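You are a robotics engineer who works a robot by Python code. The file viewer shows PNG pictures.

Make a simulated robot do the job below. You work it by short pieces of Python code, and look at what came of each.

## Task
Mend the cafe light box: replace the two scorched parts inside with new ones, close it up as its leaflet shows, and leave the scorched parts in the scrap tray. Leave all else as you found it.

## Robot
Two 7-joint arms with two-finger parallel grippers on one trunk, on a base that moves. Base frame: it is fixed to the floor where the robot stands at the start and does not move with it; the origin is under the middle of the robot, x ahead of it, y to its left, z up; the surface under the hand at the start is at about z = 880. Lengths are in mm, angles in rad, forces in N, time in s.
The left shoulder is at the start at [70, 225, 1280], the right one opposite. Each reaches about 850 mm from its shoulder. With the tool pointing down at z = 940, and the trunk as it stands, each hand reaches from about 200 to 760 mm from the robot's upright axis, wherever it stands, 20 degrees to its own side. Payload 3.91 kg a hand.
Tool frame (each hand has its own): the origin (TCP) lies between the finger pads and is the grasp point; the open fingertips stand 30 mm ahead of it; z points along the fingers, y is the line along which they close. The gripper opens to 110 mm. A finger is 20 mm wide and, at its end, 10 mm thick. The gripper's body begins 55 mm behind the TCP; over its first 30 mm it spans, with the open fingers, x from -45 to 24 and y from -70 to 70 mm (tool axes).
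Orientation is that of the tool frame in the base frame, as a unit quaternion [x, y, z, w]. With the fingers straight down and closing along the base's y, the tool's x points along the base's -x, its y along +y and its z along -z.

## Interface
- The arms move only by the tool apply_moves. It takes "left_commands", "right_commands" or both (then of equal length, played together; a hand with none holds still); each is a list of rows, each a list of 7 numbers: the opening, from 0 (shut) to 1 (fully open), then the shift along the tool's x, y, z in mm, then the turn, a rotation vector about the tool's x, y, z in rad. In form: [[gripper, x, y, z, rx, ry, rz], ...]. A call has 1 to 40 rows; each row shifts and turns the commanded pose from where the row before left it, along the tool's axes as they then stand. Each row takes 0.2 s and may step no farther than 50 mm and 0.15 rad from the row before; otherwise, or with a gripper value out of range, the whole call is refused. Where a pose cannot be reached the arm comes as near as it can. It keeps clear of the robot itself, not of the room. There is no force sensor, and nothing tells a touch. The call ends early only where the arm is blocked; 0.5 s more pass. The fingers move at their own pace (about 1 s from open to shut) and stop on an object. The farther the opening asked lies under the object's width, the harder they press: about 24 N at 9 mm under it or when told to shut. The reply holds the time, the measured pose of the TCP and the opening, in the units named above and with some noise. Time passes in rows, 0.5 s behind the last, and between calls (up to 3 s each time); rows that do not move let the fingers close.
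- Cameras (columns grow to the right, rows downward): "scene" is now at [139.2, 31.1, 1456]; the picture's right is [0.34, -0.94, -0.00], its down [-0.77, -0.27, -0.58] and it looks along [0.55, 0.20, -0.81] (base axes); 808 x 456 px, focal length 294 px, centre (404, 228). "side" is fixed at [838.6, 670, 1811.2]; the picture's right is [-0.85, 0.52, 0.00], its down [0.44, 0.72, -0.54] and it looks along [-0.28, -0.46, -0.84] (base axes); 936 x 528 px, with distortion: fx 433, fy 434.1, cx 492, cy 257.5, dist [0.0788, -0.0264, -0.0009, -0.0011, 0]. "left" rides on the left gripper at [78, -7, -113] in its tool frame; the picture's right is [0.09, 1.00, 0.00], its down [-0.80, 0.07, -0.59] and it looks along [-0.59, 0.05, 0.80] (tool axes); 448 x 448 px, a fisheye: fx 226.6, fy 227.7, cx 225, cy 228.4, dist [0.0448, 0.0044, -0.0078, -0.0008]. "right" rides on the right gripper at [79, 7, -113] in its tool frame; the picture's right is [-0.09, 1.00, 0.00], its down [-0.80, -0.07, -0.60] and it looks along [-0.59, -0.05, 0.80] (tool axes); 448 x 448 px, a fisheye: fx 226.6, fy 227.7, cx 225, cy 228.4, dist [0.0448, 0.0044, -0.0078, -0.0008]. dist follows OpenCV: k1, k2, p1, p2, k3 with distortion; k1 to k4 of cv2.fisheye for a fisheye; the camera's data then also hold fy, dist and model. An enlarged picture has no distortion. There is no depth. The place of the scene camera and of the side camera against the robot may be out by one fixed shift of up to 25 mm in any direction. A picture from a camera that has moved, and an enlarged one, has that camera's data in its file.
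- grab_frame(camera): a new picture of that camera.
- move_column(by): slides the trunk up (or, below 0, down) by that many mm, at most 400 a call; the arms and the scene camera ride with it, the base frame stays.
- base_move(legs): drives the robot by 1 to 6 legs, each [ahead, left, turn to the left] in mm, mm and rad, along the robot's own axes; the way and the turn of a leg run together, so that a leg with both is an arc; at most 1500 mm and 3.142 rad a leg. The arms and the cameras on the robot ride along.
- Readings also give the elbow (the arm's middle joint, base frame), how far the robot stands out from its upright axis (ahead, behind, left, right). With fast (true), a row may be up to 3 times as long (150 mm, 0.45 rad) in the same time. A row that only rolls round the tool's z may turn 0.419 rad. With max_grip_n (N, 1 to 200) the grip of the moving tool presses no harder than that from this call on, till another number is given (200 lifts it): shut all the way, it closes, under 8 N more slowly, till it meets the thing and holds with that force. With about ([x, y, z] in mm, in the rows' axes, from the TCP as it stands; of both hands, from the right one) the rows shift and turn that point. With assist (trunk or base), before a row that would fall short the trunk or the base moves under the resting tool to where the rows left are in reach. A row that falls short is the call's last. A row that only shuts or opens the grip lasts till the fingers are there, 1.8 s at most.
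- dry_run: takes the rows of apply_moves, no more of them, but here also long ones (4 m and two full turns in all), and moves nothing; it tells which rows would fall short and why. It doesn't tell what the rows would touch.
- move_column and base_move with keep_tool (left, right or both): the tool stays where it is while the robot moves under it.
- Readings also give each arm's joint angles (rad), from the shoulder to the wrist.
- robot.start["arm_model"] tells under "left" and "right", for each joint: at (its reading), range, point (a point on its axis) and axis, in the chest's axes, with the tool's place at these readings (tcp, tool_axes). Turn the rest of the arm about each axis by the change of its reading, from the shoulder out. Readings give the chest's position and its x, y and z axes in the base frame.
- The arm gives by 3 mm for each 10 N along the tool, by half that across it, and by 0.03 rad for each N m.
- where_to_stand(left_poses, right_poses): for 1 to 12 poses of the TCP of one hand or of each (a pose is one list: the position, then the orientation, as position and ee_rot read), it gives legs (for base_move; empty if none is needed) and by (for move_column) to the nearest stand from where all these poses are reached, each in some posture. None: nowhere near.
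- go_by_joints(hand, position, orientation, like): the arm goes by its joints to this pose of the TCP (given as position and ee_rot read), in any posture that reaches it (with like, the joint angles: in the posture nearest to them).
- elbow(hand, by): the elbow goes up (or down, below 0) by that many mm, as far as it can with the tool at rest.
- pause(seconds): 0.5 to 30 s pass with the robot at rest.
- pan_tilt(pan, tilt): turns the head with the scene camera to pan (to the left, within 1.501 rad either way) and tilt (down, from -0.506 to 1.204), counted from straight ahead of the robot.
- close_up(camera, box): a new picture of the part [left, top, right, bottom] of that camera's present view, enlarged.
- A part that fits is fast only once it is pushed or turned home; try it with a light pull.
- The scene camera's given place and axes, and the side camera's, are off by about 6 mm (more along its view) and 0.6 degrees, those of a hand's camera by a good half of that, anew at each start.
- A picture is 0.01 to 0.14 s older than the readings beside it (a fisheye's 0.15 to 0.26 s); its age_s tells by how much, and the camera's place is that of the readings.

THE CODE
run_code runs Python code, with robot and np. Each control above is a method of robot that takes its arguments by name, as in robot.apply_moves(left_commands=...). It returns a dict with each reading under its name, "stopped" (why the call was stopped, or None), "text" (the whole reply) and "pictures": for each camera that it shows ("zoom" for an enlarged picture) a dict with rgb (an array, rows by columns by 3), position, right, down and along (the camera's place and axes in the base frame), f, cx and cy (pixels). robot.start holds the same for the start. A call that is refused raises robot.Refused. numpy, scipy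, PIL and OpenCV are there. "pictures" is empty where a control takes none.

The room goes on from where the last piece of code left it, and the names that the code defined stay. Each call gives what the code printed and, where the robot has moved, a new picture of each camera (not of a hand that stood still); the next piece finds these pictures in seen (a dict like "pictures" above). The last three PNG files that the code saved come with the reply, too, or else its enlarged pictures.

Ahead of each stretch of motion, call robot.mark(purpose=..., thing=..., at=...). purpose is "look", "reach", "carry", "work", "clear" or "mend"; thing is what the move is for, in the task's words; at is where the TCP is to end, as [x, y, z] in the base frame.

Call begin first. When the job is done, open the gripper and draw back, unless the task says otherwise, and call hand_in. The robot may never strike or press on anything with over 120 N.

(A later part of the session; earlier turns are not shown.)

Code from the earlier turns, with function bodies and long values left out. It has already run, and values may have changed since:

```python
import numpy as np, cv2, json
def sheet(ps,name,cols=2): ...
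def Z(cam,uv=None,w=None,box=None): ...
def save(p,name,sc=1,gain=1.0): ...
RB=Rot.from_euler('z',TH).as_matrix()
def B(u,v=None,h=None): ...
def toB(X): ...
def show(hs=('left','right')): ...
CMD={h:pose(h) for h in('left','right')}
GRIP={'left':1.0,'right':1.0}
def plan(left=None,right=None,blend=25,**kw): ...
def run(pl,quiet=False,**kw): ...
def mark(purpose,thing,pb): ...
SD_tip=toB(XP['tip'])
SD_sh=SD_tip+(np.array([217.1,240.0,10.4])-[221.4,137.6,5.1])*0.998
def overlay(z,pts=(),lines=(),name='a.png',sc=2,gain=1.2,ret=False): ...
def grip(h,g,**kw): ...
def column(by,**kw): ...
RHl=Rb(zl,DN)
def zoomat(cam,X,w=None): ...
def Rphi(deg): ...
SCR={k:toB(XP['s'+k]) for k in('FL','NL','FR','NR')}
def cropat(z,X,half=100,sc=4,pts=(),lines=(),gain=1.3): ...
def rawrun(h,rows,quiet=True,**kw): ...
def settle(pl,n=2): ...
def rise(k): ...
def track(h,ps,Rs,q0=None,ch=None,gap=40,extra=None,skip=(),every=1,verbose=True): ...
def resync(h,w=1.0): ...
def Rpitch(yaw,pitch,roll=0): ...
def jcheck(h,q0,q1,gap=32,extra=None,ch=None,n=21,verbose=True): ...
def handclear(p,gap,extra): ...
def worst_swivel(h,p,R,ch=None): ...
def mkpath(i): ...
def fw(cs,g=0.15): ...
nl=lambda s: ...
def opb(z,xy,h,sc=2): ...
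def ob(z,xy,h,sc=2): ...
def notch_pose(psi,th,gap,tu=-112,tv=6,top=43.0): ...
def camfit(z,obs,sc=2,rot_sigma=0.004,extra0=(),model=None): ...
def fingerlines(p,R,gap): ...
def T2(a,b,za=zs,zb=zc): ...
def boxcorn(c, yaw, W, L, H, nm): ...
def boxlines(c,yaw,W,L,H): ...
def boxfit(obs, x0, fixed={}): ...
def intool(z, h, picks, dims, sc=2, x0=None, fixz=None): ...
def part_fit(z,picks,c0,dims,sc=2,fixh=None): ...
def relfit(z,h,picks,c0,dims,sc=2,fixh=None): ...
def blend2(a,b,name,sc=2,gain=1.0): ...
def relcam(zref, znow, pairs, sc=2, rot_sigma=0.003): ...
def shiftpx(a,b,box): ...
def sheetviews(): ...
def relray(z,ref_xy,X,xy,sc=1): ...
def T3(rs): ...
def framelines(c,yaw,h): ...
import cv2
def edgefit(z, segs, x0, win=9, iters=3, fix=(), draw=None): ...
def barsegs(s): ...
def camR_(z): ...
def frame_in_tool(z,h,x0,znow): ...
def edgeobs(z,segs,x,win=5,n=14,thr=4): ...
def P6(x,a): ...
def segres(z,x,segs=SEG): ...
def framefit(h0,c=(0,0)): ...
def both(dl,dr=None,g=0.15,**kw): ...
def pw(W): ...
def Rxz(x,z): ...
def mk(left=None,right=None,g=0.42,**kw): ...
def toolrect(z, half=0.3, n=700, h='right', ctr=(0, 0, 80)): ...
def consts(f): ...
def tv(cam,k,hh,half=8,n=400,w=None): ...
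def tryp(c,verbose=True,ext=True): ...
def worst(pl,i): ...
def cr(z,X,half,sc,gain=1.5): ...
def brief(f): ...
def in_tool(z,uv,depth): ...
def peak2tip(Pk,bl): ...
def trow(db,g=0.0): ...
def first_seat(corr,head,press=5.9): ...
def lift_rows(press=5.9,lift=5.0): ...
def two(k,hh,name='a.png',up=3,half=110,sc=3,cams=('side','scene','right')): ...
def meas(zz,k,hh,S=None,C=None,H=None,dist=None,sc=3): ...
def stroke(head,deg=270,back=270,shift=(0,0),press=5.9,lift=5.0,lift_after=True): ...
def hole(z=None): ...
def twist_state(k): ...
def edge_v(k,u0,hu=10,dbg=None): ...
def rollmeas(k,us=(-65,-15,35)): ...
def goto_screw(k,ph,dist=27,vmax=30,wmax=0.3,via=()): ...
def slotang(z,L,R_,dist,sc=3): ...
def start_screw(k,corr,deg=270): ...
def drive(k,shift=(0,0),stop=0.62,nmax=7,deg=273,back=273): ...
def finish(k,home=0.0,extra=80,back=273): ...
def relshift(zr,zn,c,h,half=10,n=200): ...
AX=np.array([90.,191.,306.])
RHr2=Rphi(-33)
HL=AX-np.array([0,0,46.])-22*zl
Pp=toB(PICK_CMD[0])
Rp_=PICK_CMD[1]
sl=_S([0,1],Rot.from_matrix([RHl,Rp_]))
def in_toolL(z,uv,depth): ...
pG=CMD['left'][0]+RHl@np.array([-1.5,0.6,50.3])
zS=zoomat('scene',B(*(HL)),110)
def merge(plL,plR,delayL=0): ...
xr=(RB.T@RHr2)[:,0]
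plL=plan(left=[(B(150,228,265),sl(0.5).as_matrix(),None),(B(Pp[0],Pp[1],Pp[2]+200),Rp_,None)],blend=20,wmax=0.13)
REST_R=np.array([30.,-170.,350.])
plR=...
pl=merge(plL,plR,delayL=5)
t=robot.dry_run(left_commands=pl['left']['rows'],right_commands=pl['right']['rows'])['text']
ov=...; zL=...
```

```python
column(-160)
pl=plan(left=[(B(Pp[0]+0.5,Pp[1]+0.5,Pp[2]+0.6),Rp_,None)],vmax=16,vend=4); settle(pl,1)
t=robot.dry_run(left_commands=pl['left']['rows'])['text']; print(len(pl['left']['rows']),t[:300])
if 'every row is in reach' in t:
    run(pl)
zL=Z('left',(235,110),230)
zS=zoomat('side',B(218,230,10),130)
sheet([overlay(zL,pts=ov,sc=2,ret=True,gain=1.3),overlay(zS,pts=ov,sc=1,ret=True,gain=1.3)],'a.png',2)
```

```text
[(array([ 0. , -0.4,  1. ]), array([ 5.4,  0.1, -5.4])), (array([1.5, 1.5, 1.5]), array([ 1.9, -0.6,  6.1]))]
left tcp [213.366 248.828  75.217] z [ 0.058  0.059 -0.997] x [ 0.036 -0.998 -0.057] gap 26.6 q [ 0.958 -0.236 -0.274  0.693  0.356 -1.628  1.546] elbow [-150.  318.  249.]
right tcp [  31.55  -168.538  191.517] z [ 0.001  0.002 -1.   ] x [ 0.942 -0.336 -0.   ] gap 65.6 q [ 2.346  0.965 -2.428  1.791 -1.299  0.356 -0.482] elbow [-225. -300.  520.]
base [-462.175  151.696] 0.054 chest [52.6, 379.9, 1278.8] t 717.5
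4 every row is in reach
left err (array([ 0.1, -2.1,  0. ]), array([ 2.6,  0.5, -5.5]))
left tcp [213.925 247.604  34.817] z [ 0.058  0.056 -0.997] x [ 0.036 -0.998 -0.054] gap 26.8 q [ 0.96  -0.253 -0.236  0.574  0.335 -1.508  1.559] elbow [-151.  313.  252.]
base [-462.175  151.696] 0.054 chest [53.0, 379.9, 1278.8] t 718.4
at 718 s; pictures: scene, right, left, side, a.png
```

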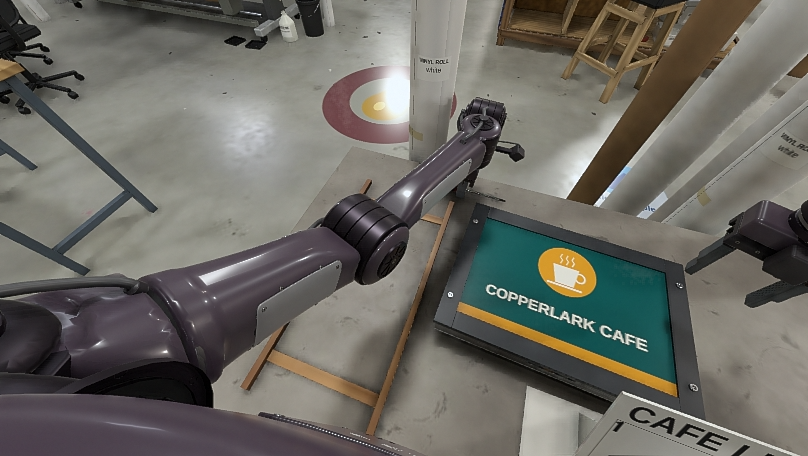

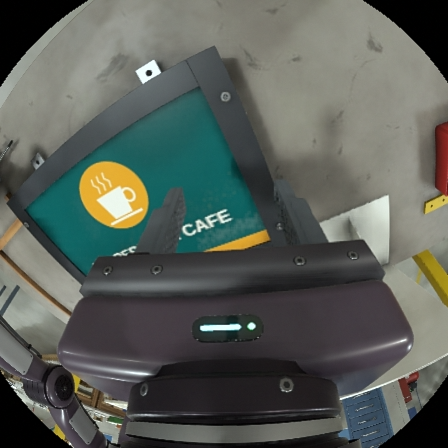

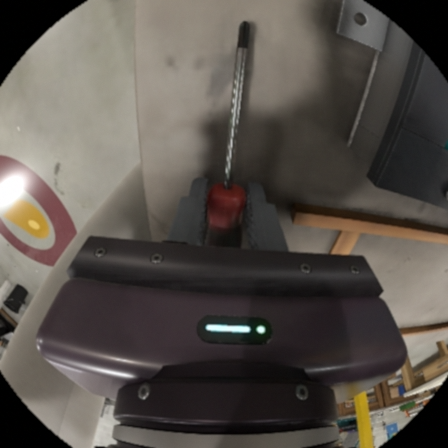

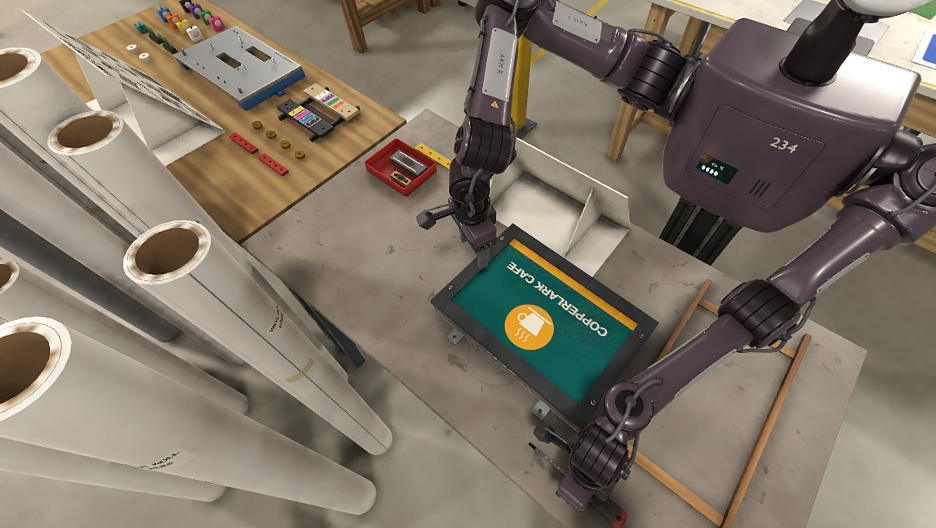

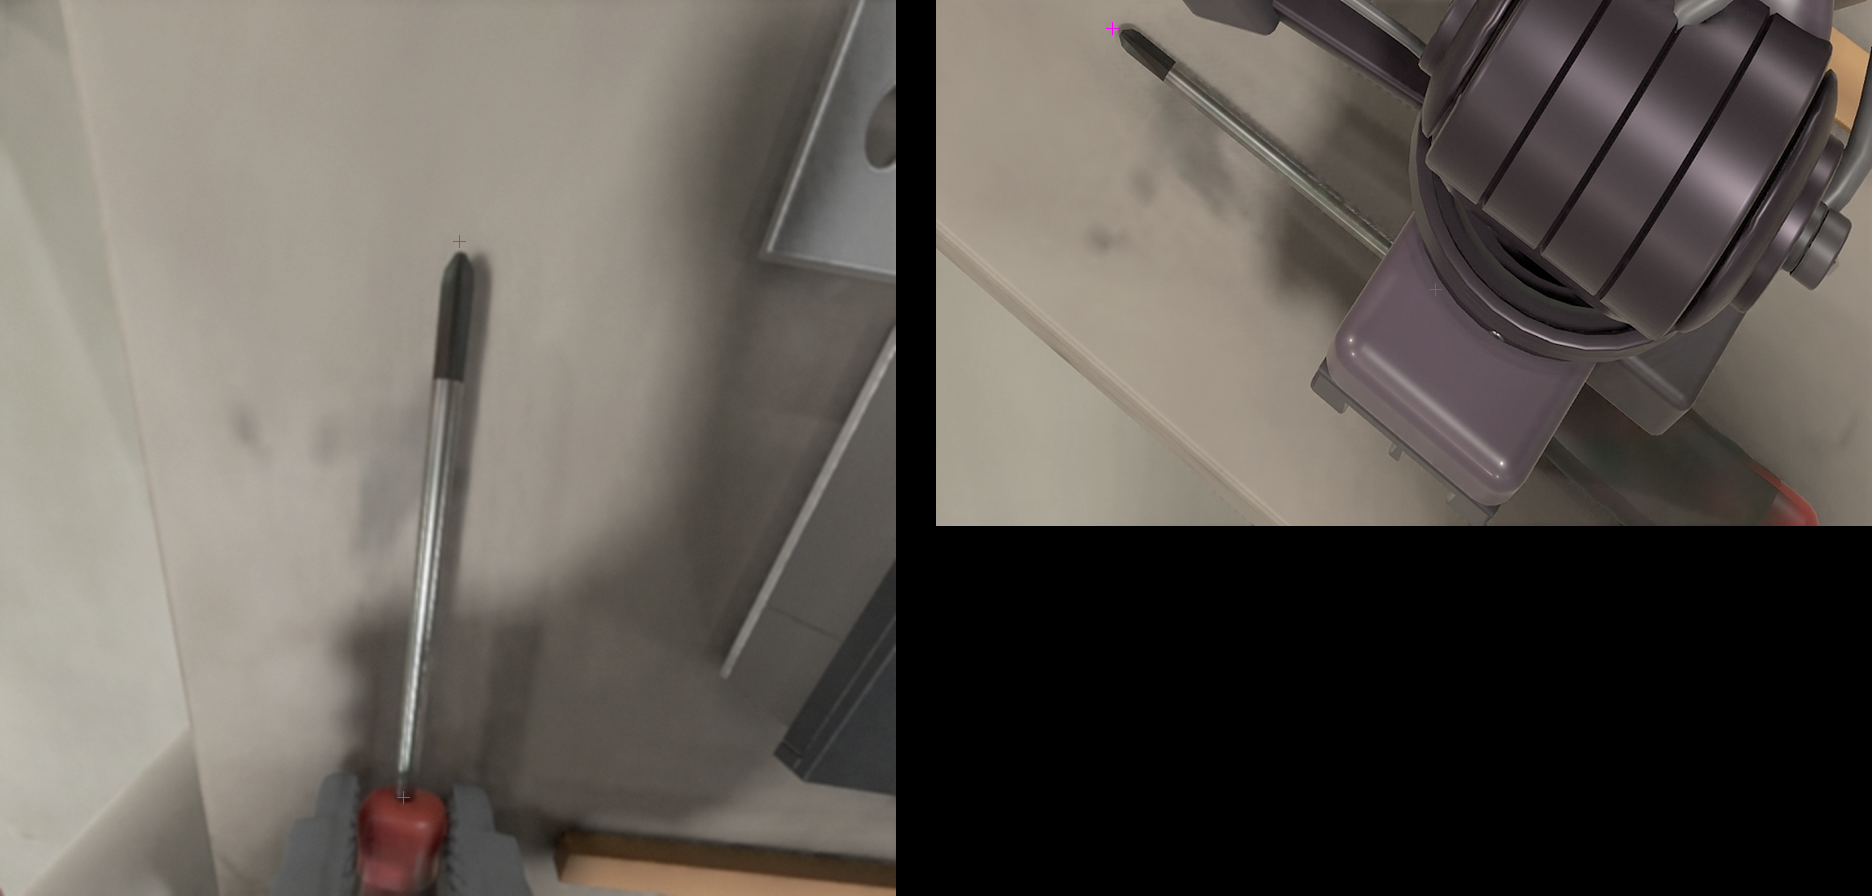

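```python
rawrun('left',[[0,0,0,0.9,0,0,0]])
mark('clear','screwdriver',(Pp[0],Pp[1],Pp[2]+160))
grip('left',0.37)
show(('left',))
zL1=Z('left',(235,110),230)
column(160)
zL=Z('left',(235,140),230)
sheet([overlay(zL1,pts=ov,sc=2,ret=True,gain=1.3),overlay(zL,pts=ov,sc=2,ret=True,gain=1.3)],'a.png',2)
```

```text
left tcp [214.405 249.13   33.017] z [ 0.052  0.054 -0.997] x [ 0.036 -0.998 -0.052] gap 40.9 q [ 0.969 -0.255 -0.223  0.557  0.328 -1.503  1.559] elbow [-151.  315.  253.]
base [-462.175  151.696] 0.054 chest [52.5, 379.8, 1278.7] t 719.8
[(array([ 0.7, -2.9, -1.2]), array([-1.4,  2.4, -5.5])), (array([3.7, 0.5, 0.9]), array([ 1.9, -0.6,  6.1]))]
left tcp [214.537 246.886 192.717] z [ 0.056  0.052 -0.997] x [ 0.036 -0.998 -0.05 ] gap 40.6 q [ 0.96  -0.251 -0.229  0.576  0.312 -1.511  1.576] elbow [-150.  314.  408.]
right tcp [  33.654 -169.514  350.917] z [ 0.001  0.002 -1.   ] x [ 0.942 -0.336 -0.   ] gap 65.6 q [ 2.346  0.967 -2.429  1.791 -1.3    0.356 -0.482] elbow [-227. -302.  676.]
base [-462.175  151.696] 0.054 chest [53.6, 379.7, 1438.2] t 722.3
at 722 s; pictures: scene, right, left, side, a.png
```

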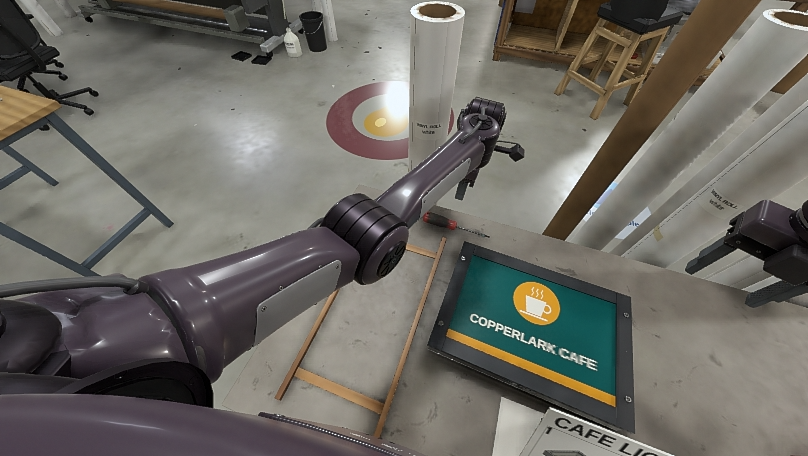

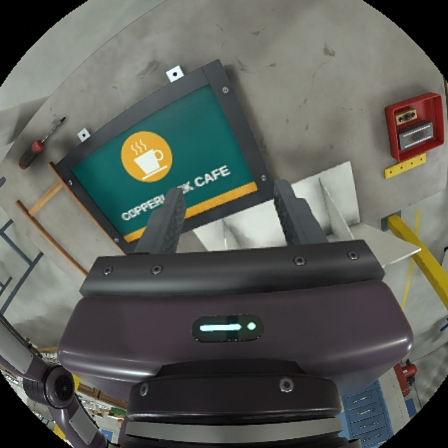

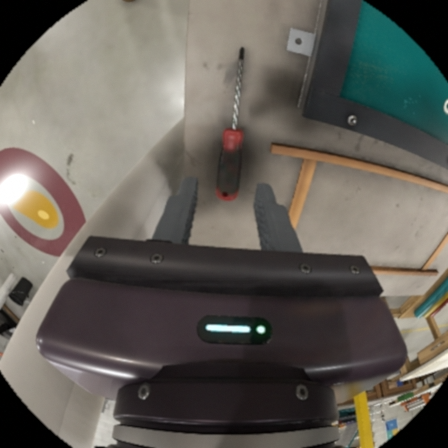

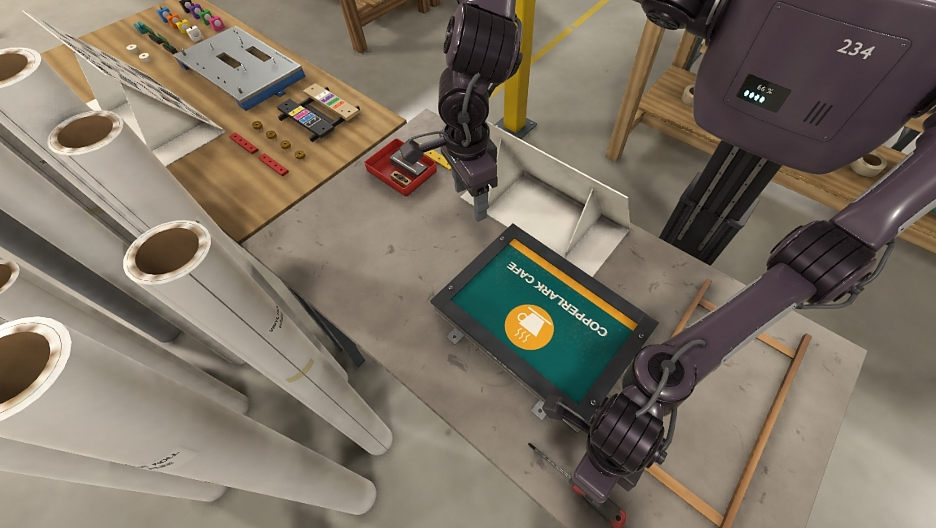

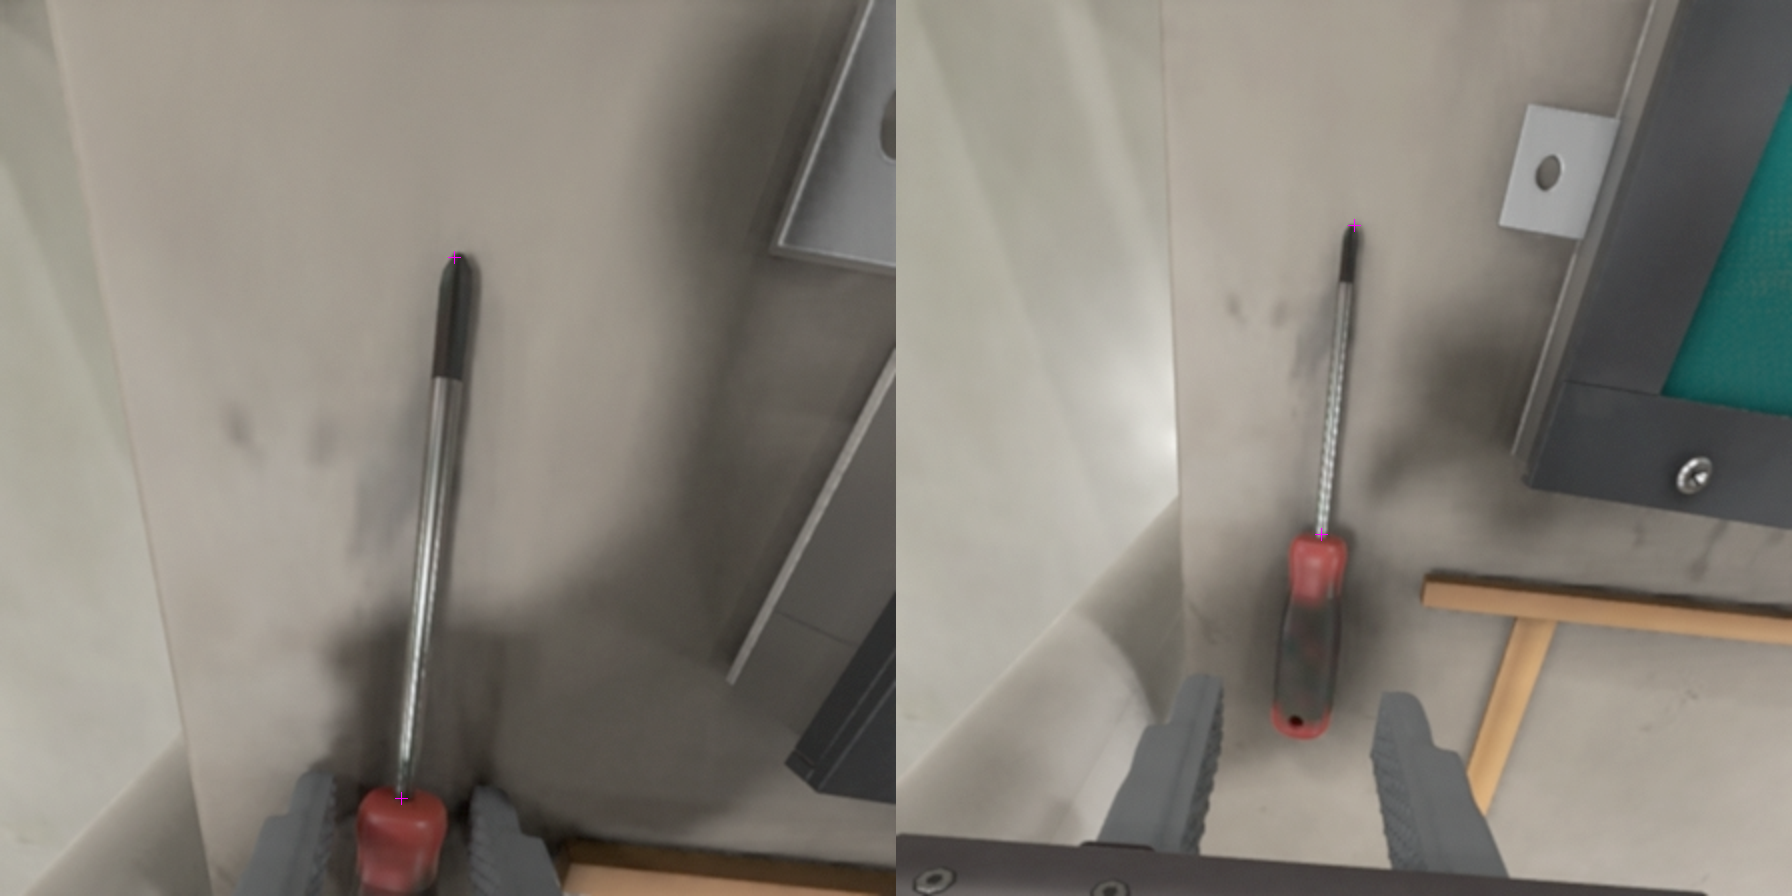

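```python
s0=robot.start['pictures']['side']['rgb']; s1=robot.grab_frame(camera='side')['pictures']['side']['rgb']
d=np.abs(cv2.GaussianBlur(s0.astype(np.float32),(0,0),1)/s0.mean()-cv2.GaussianBlur(s1.astype(np.float32),(0,0),1)/s1.mean()).max(2)
sheet([s0,s1,np.repeat(np.clip(d*400,0,255).astype(np.uint8)[...,None],3,2)],'a.png',2)
zt=zoomat('right',B(-114.5,-588,15),90); zb=zoomat('scene',B(0,0,55),260)
sheet([overlay(zt,sc=1,ret=True,gain=1.2),overlay(zb,sc=1,ret=True,gain=1.2)],'b.png',2)
ims=[]
for k in ('FL','FR','NL','NR'):
    X=B(SCR[k][0],SCR[k][1],58); ims.append(cropat(zoomat('scene',X,50),X,half=65,sc=3,gain=1.5)[1])
sheet(ims,'c.png',4)
print({k:rise(k) for k in SCR})
```

```text
{'FL': array([-0.66, -0.09,  0.97]), 'NL': array([-0.44,  0.01,  0.99]), 'FR': array([ 0.03, -0.03,  0.99]), 'NR': array([-0.03,  0.01,  1.  ])}
at 722 s; pictures: a.png, b.png, c.png
```

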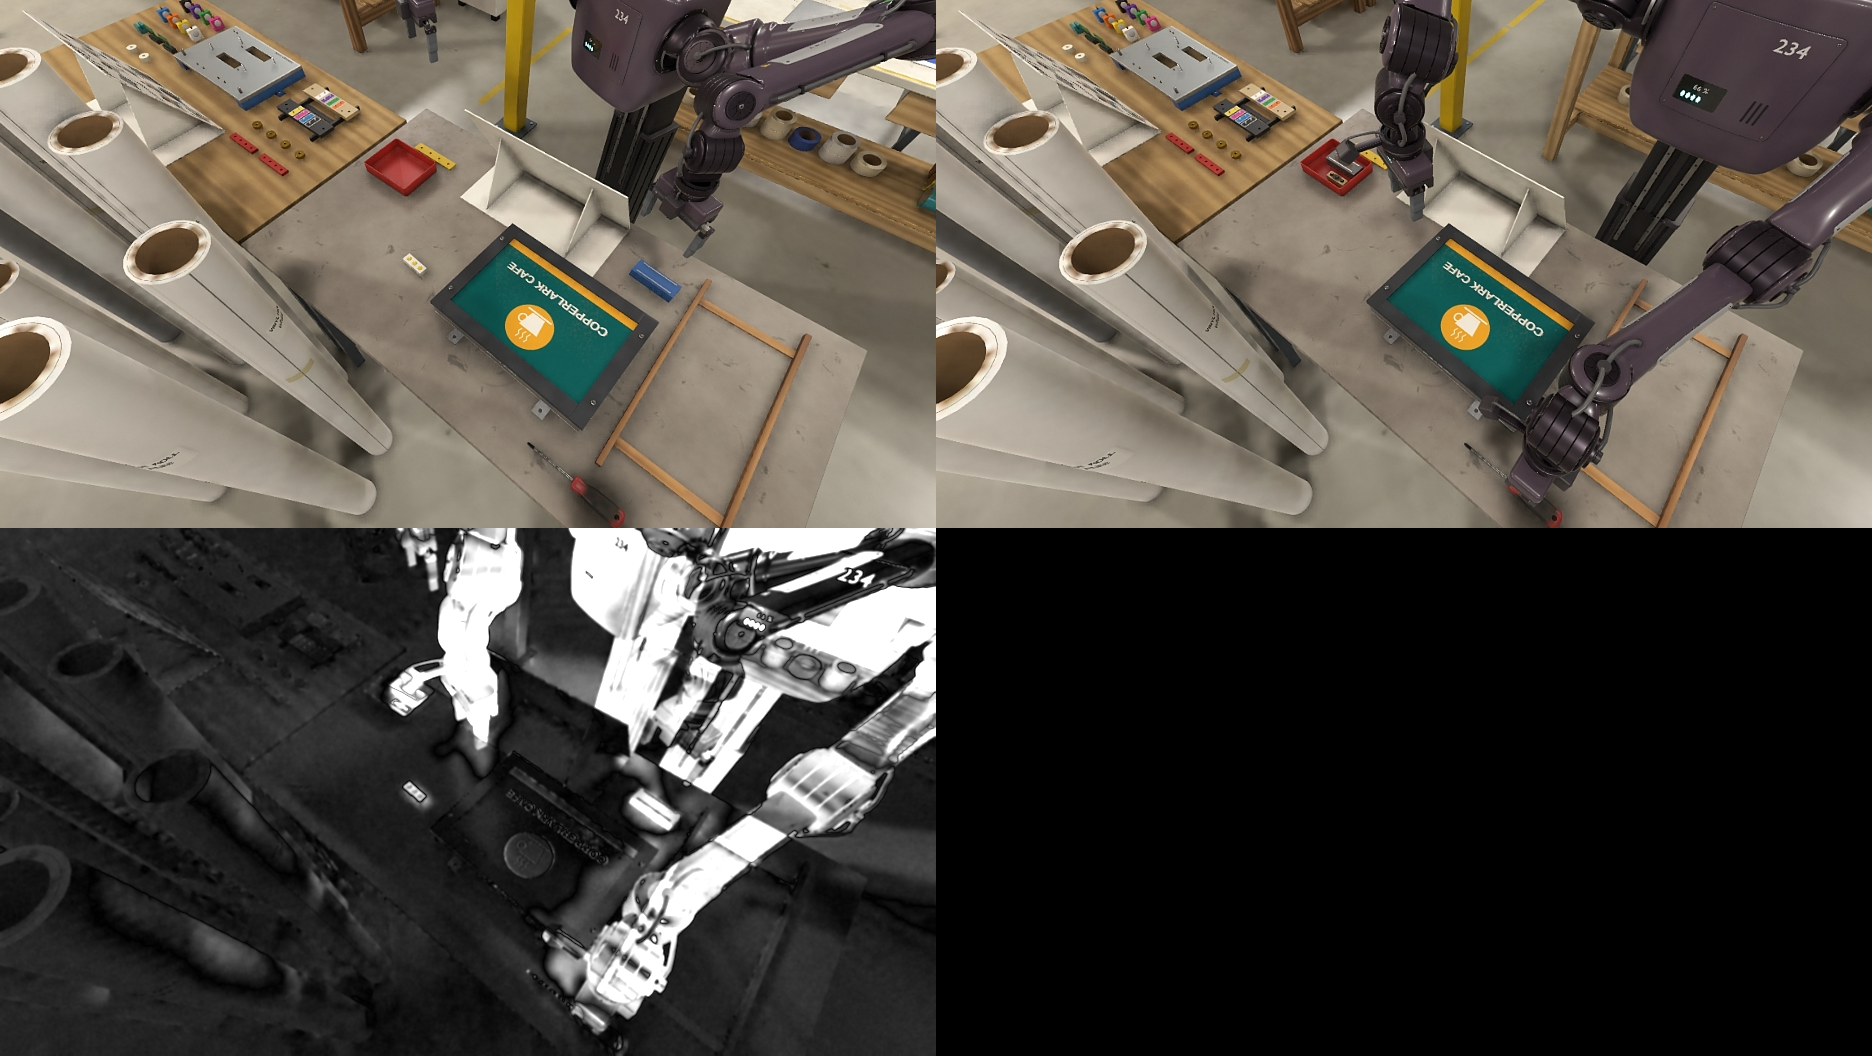

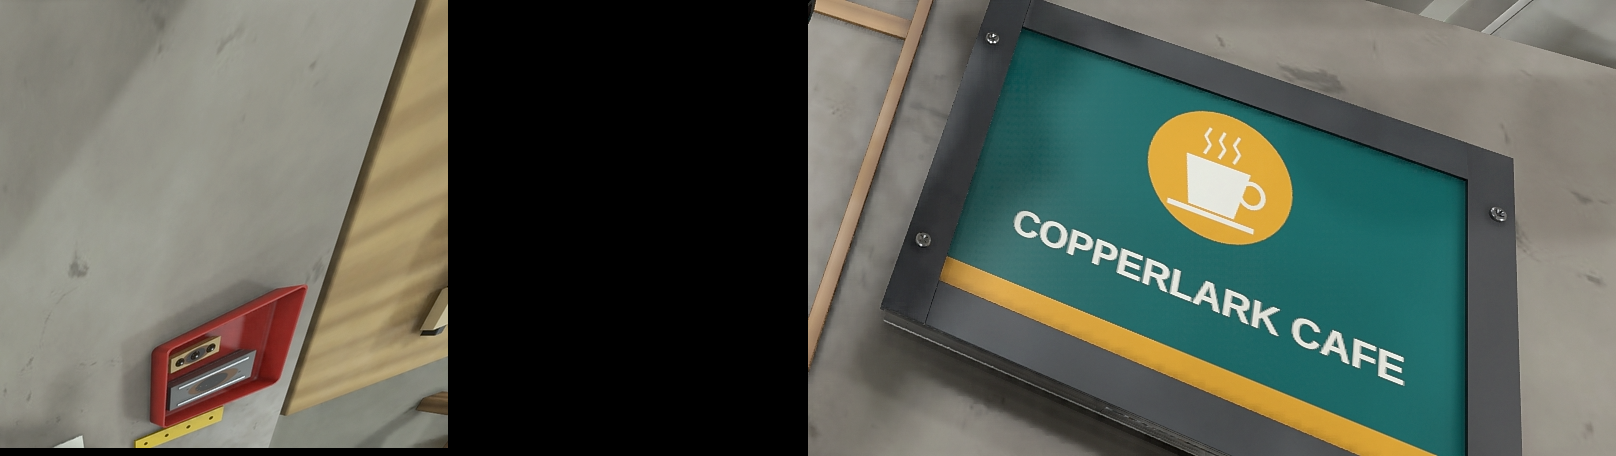

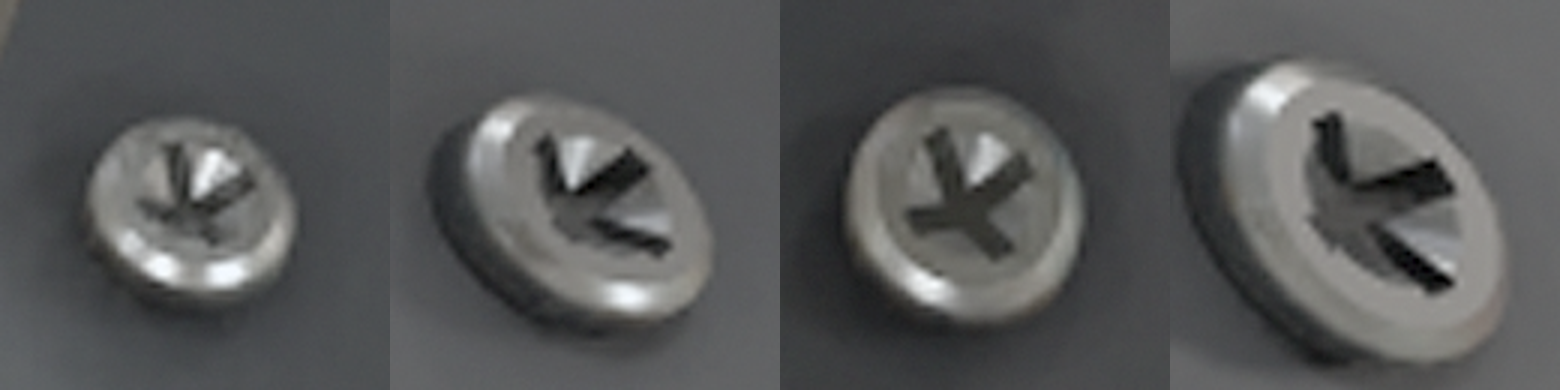

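Request:
hand_in()

```text
Handed in.
```

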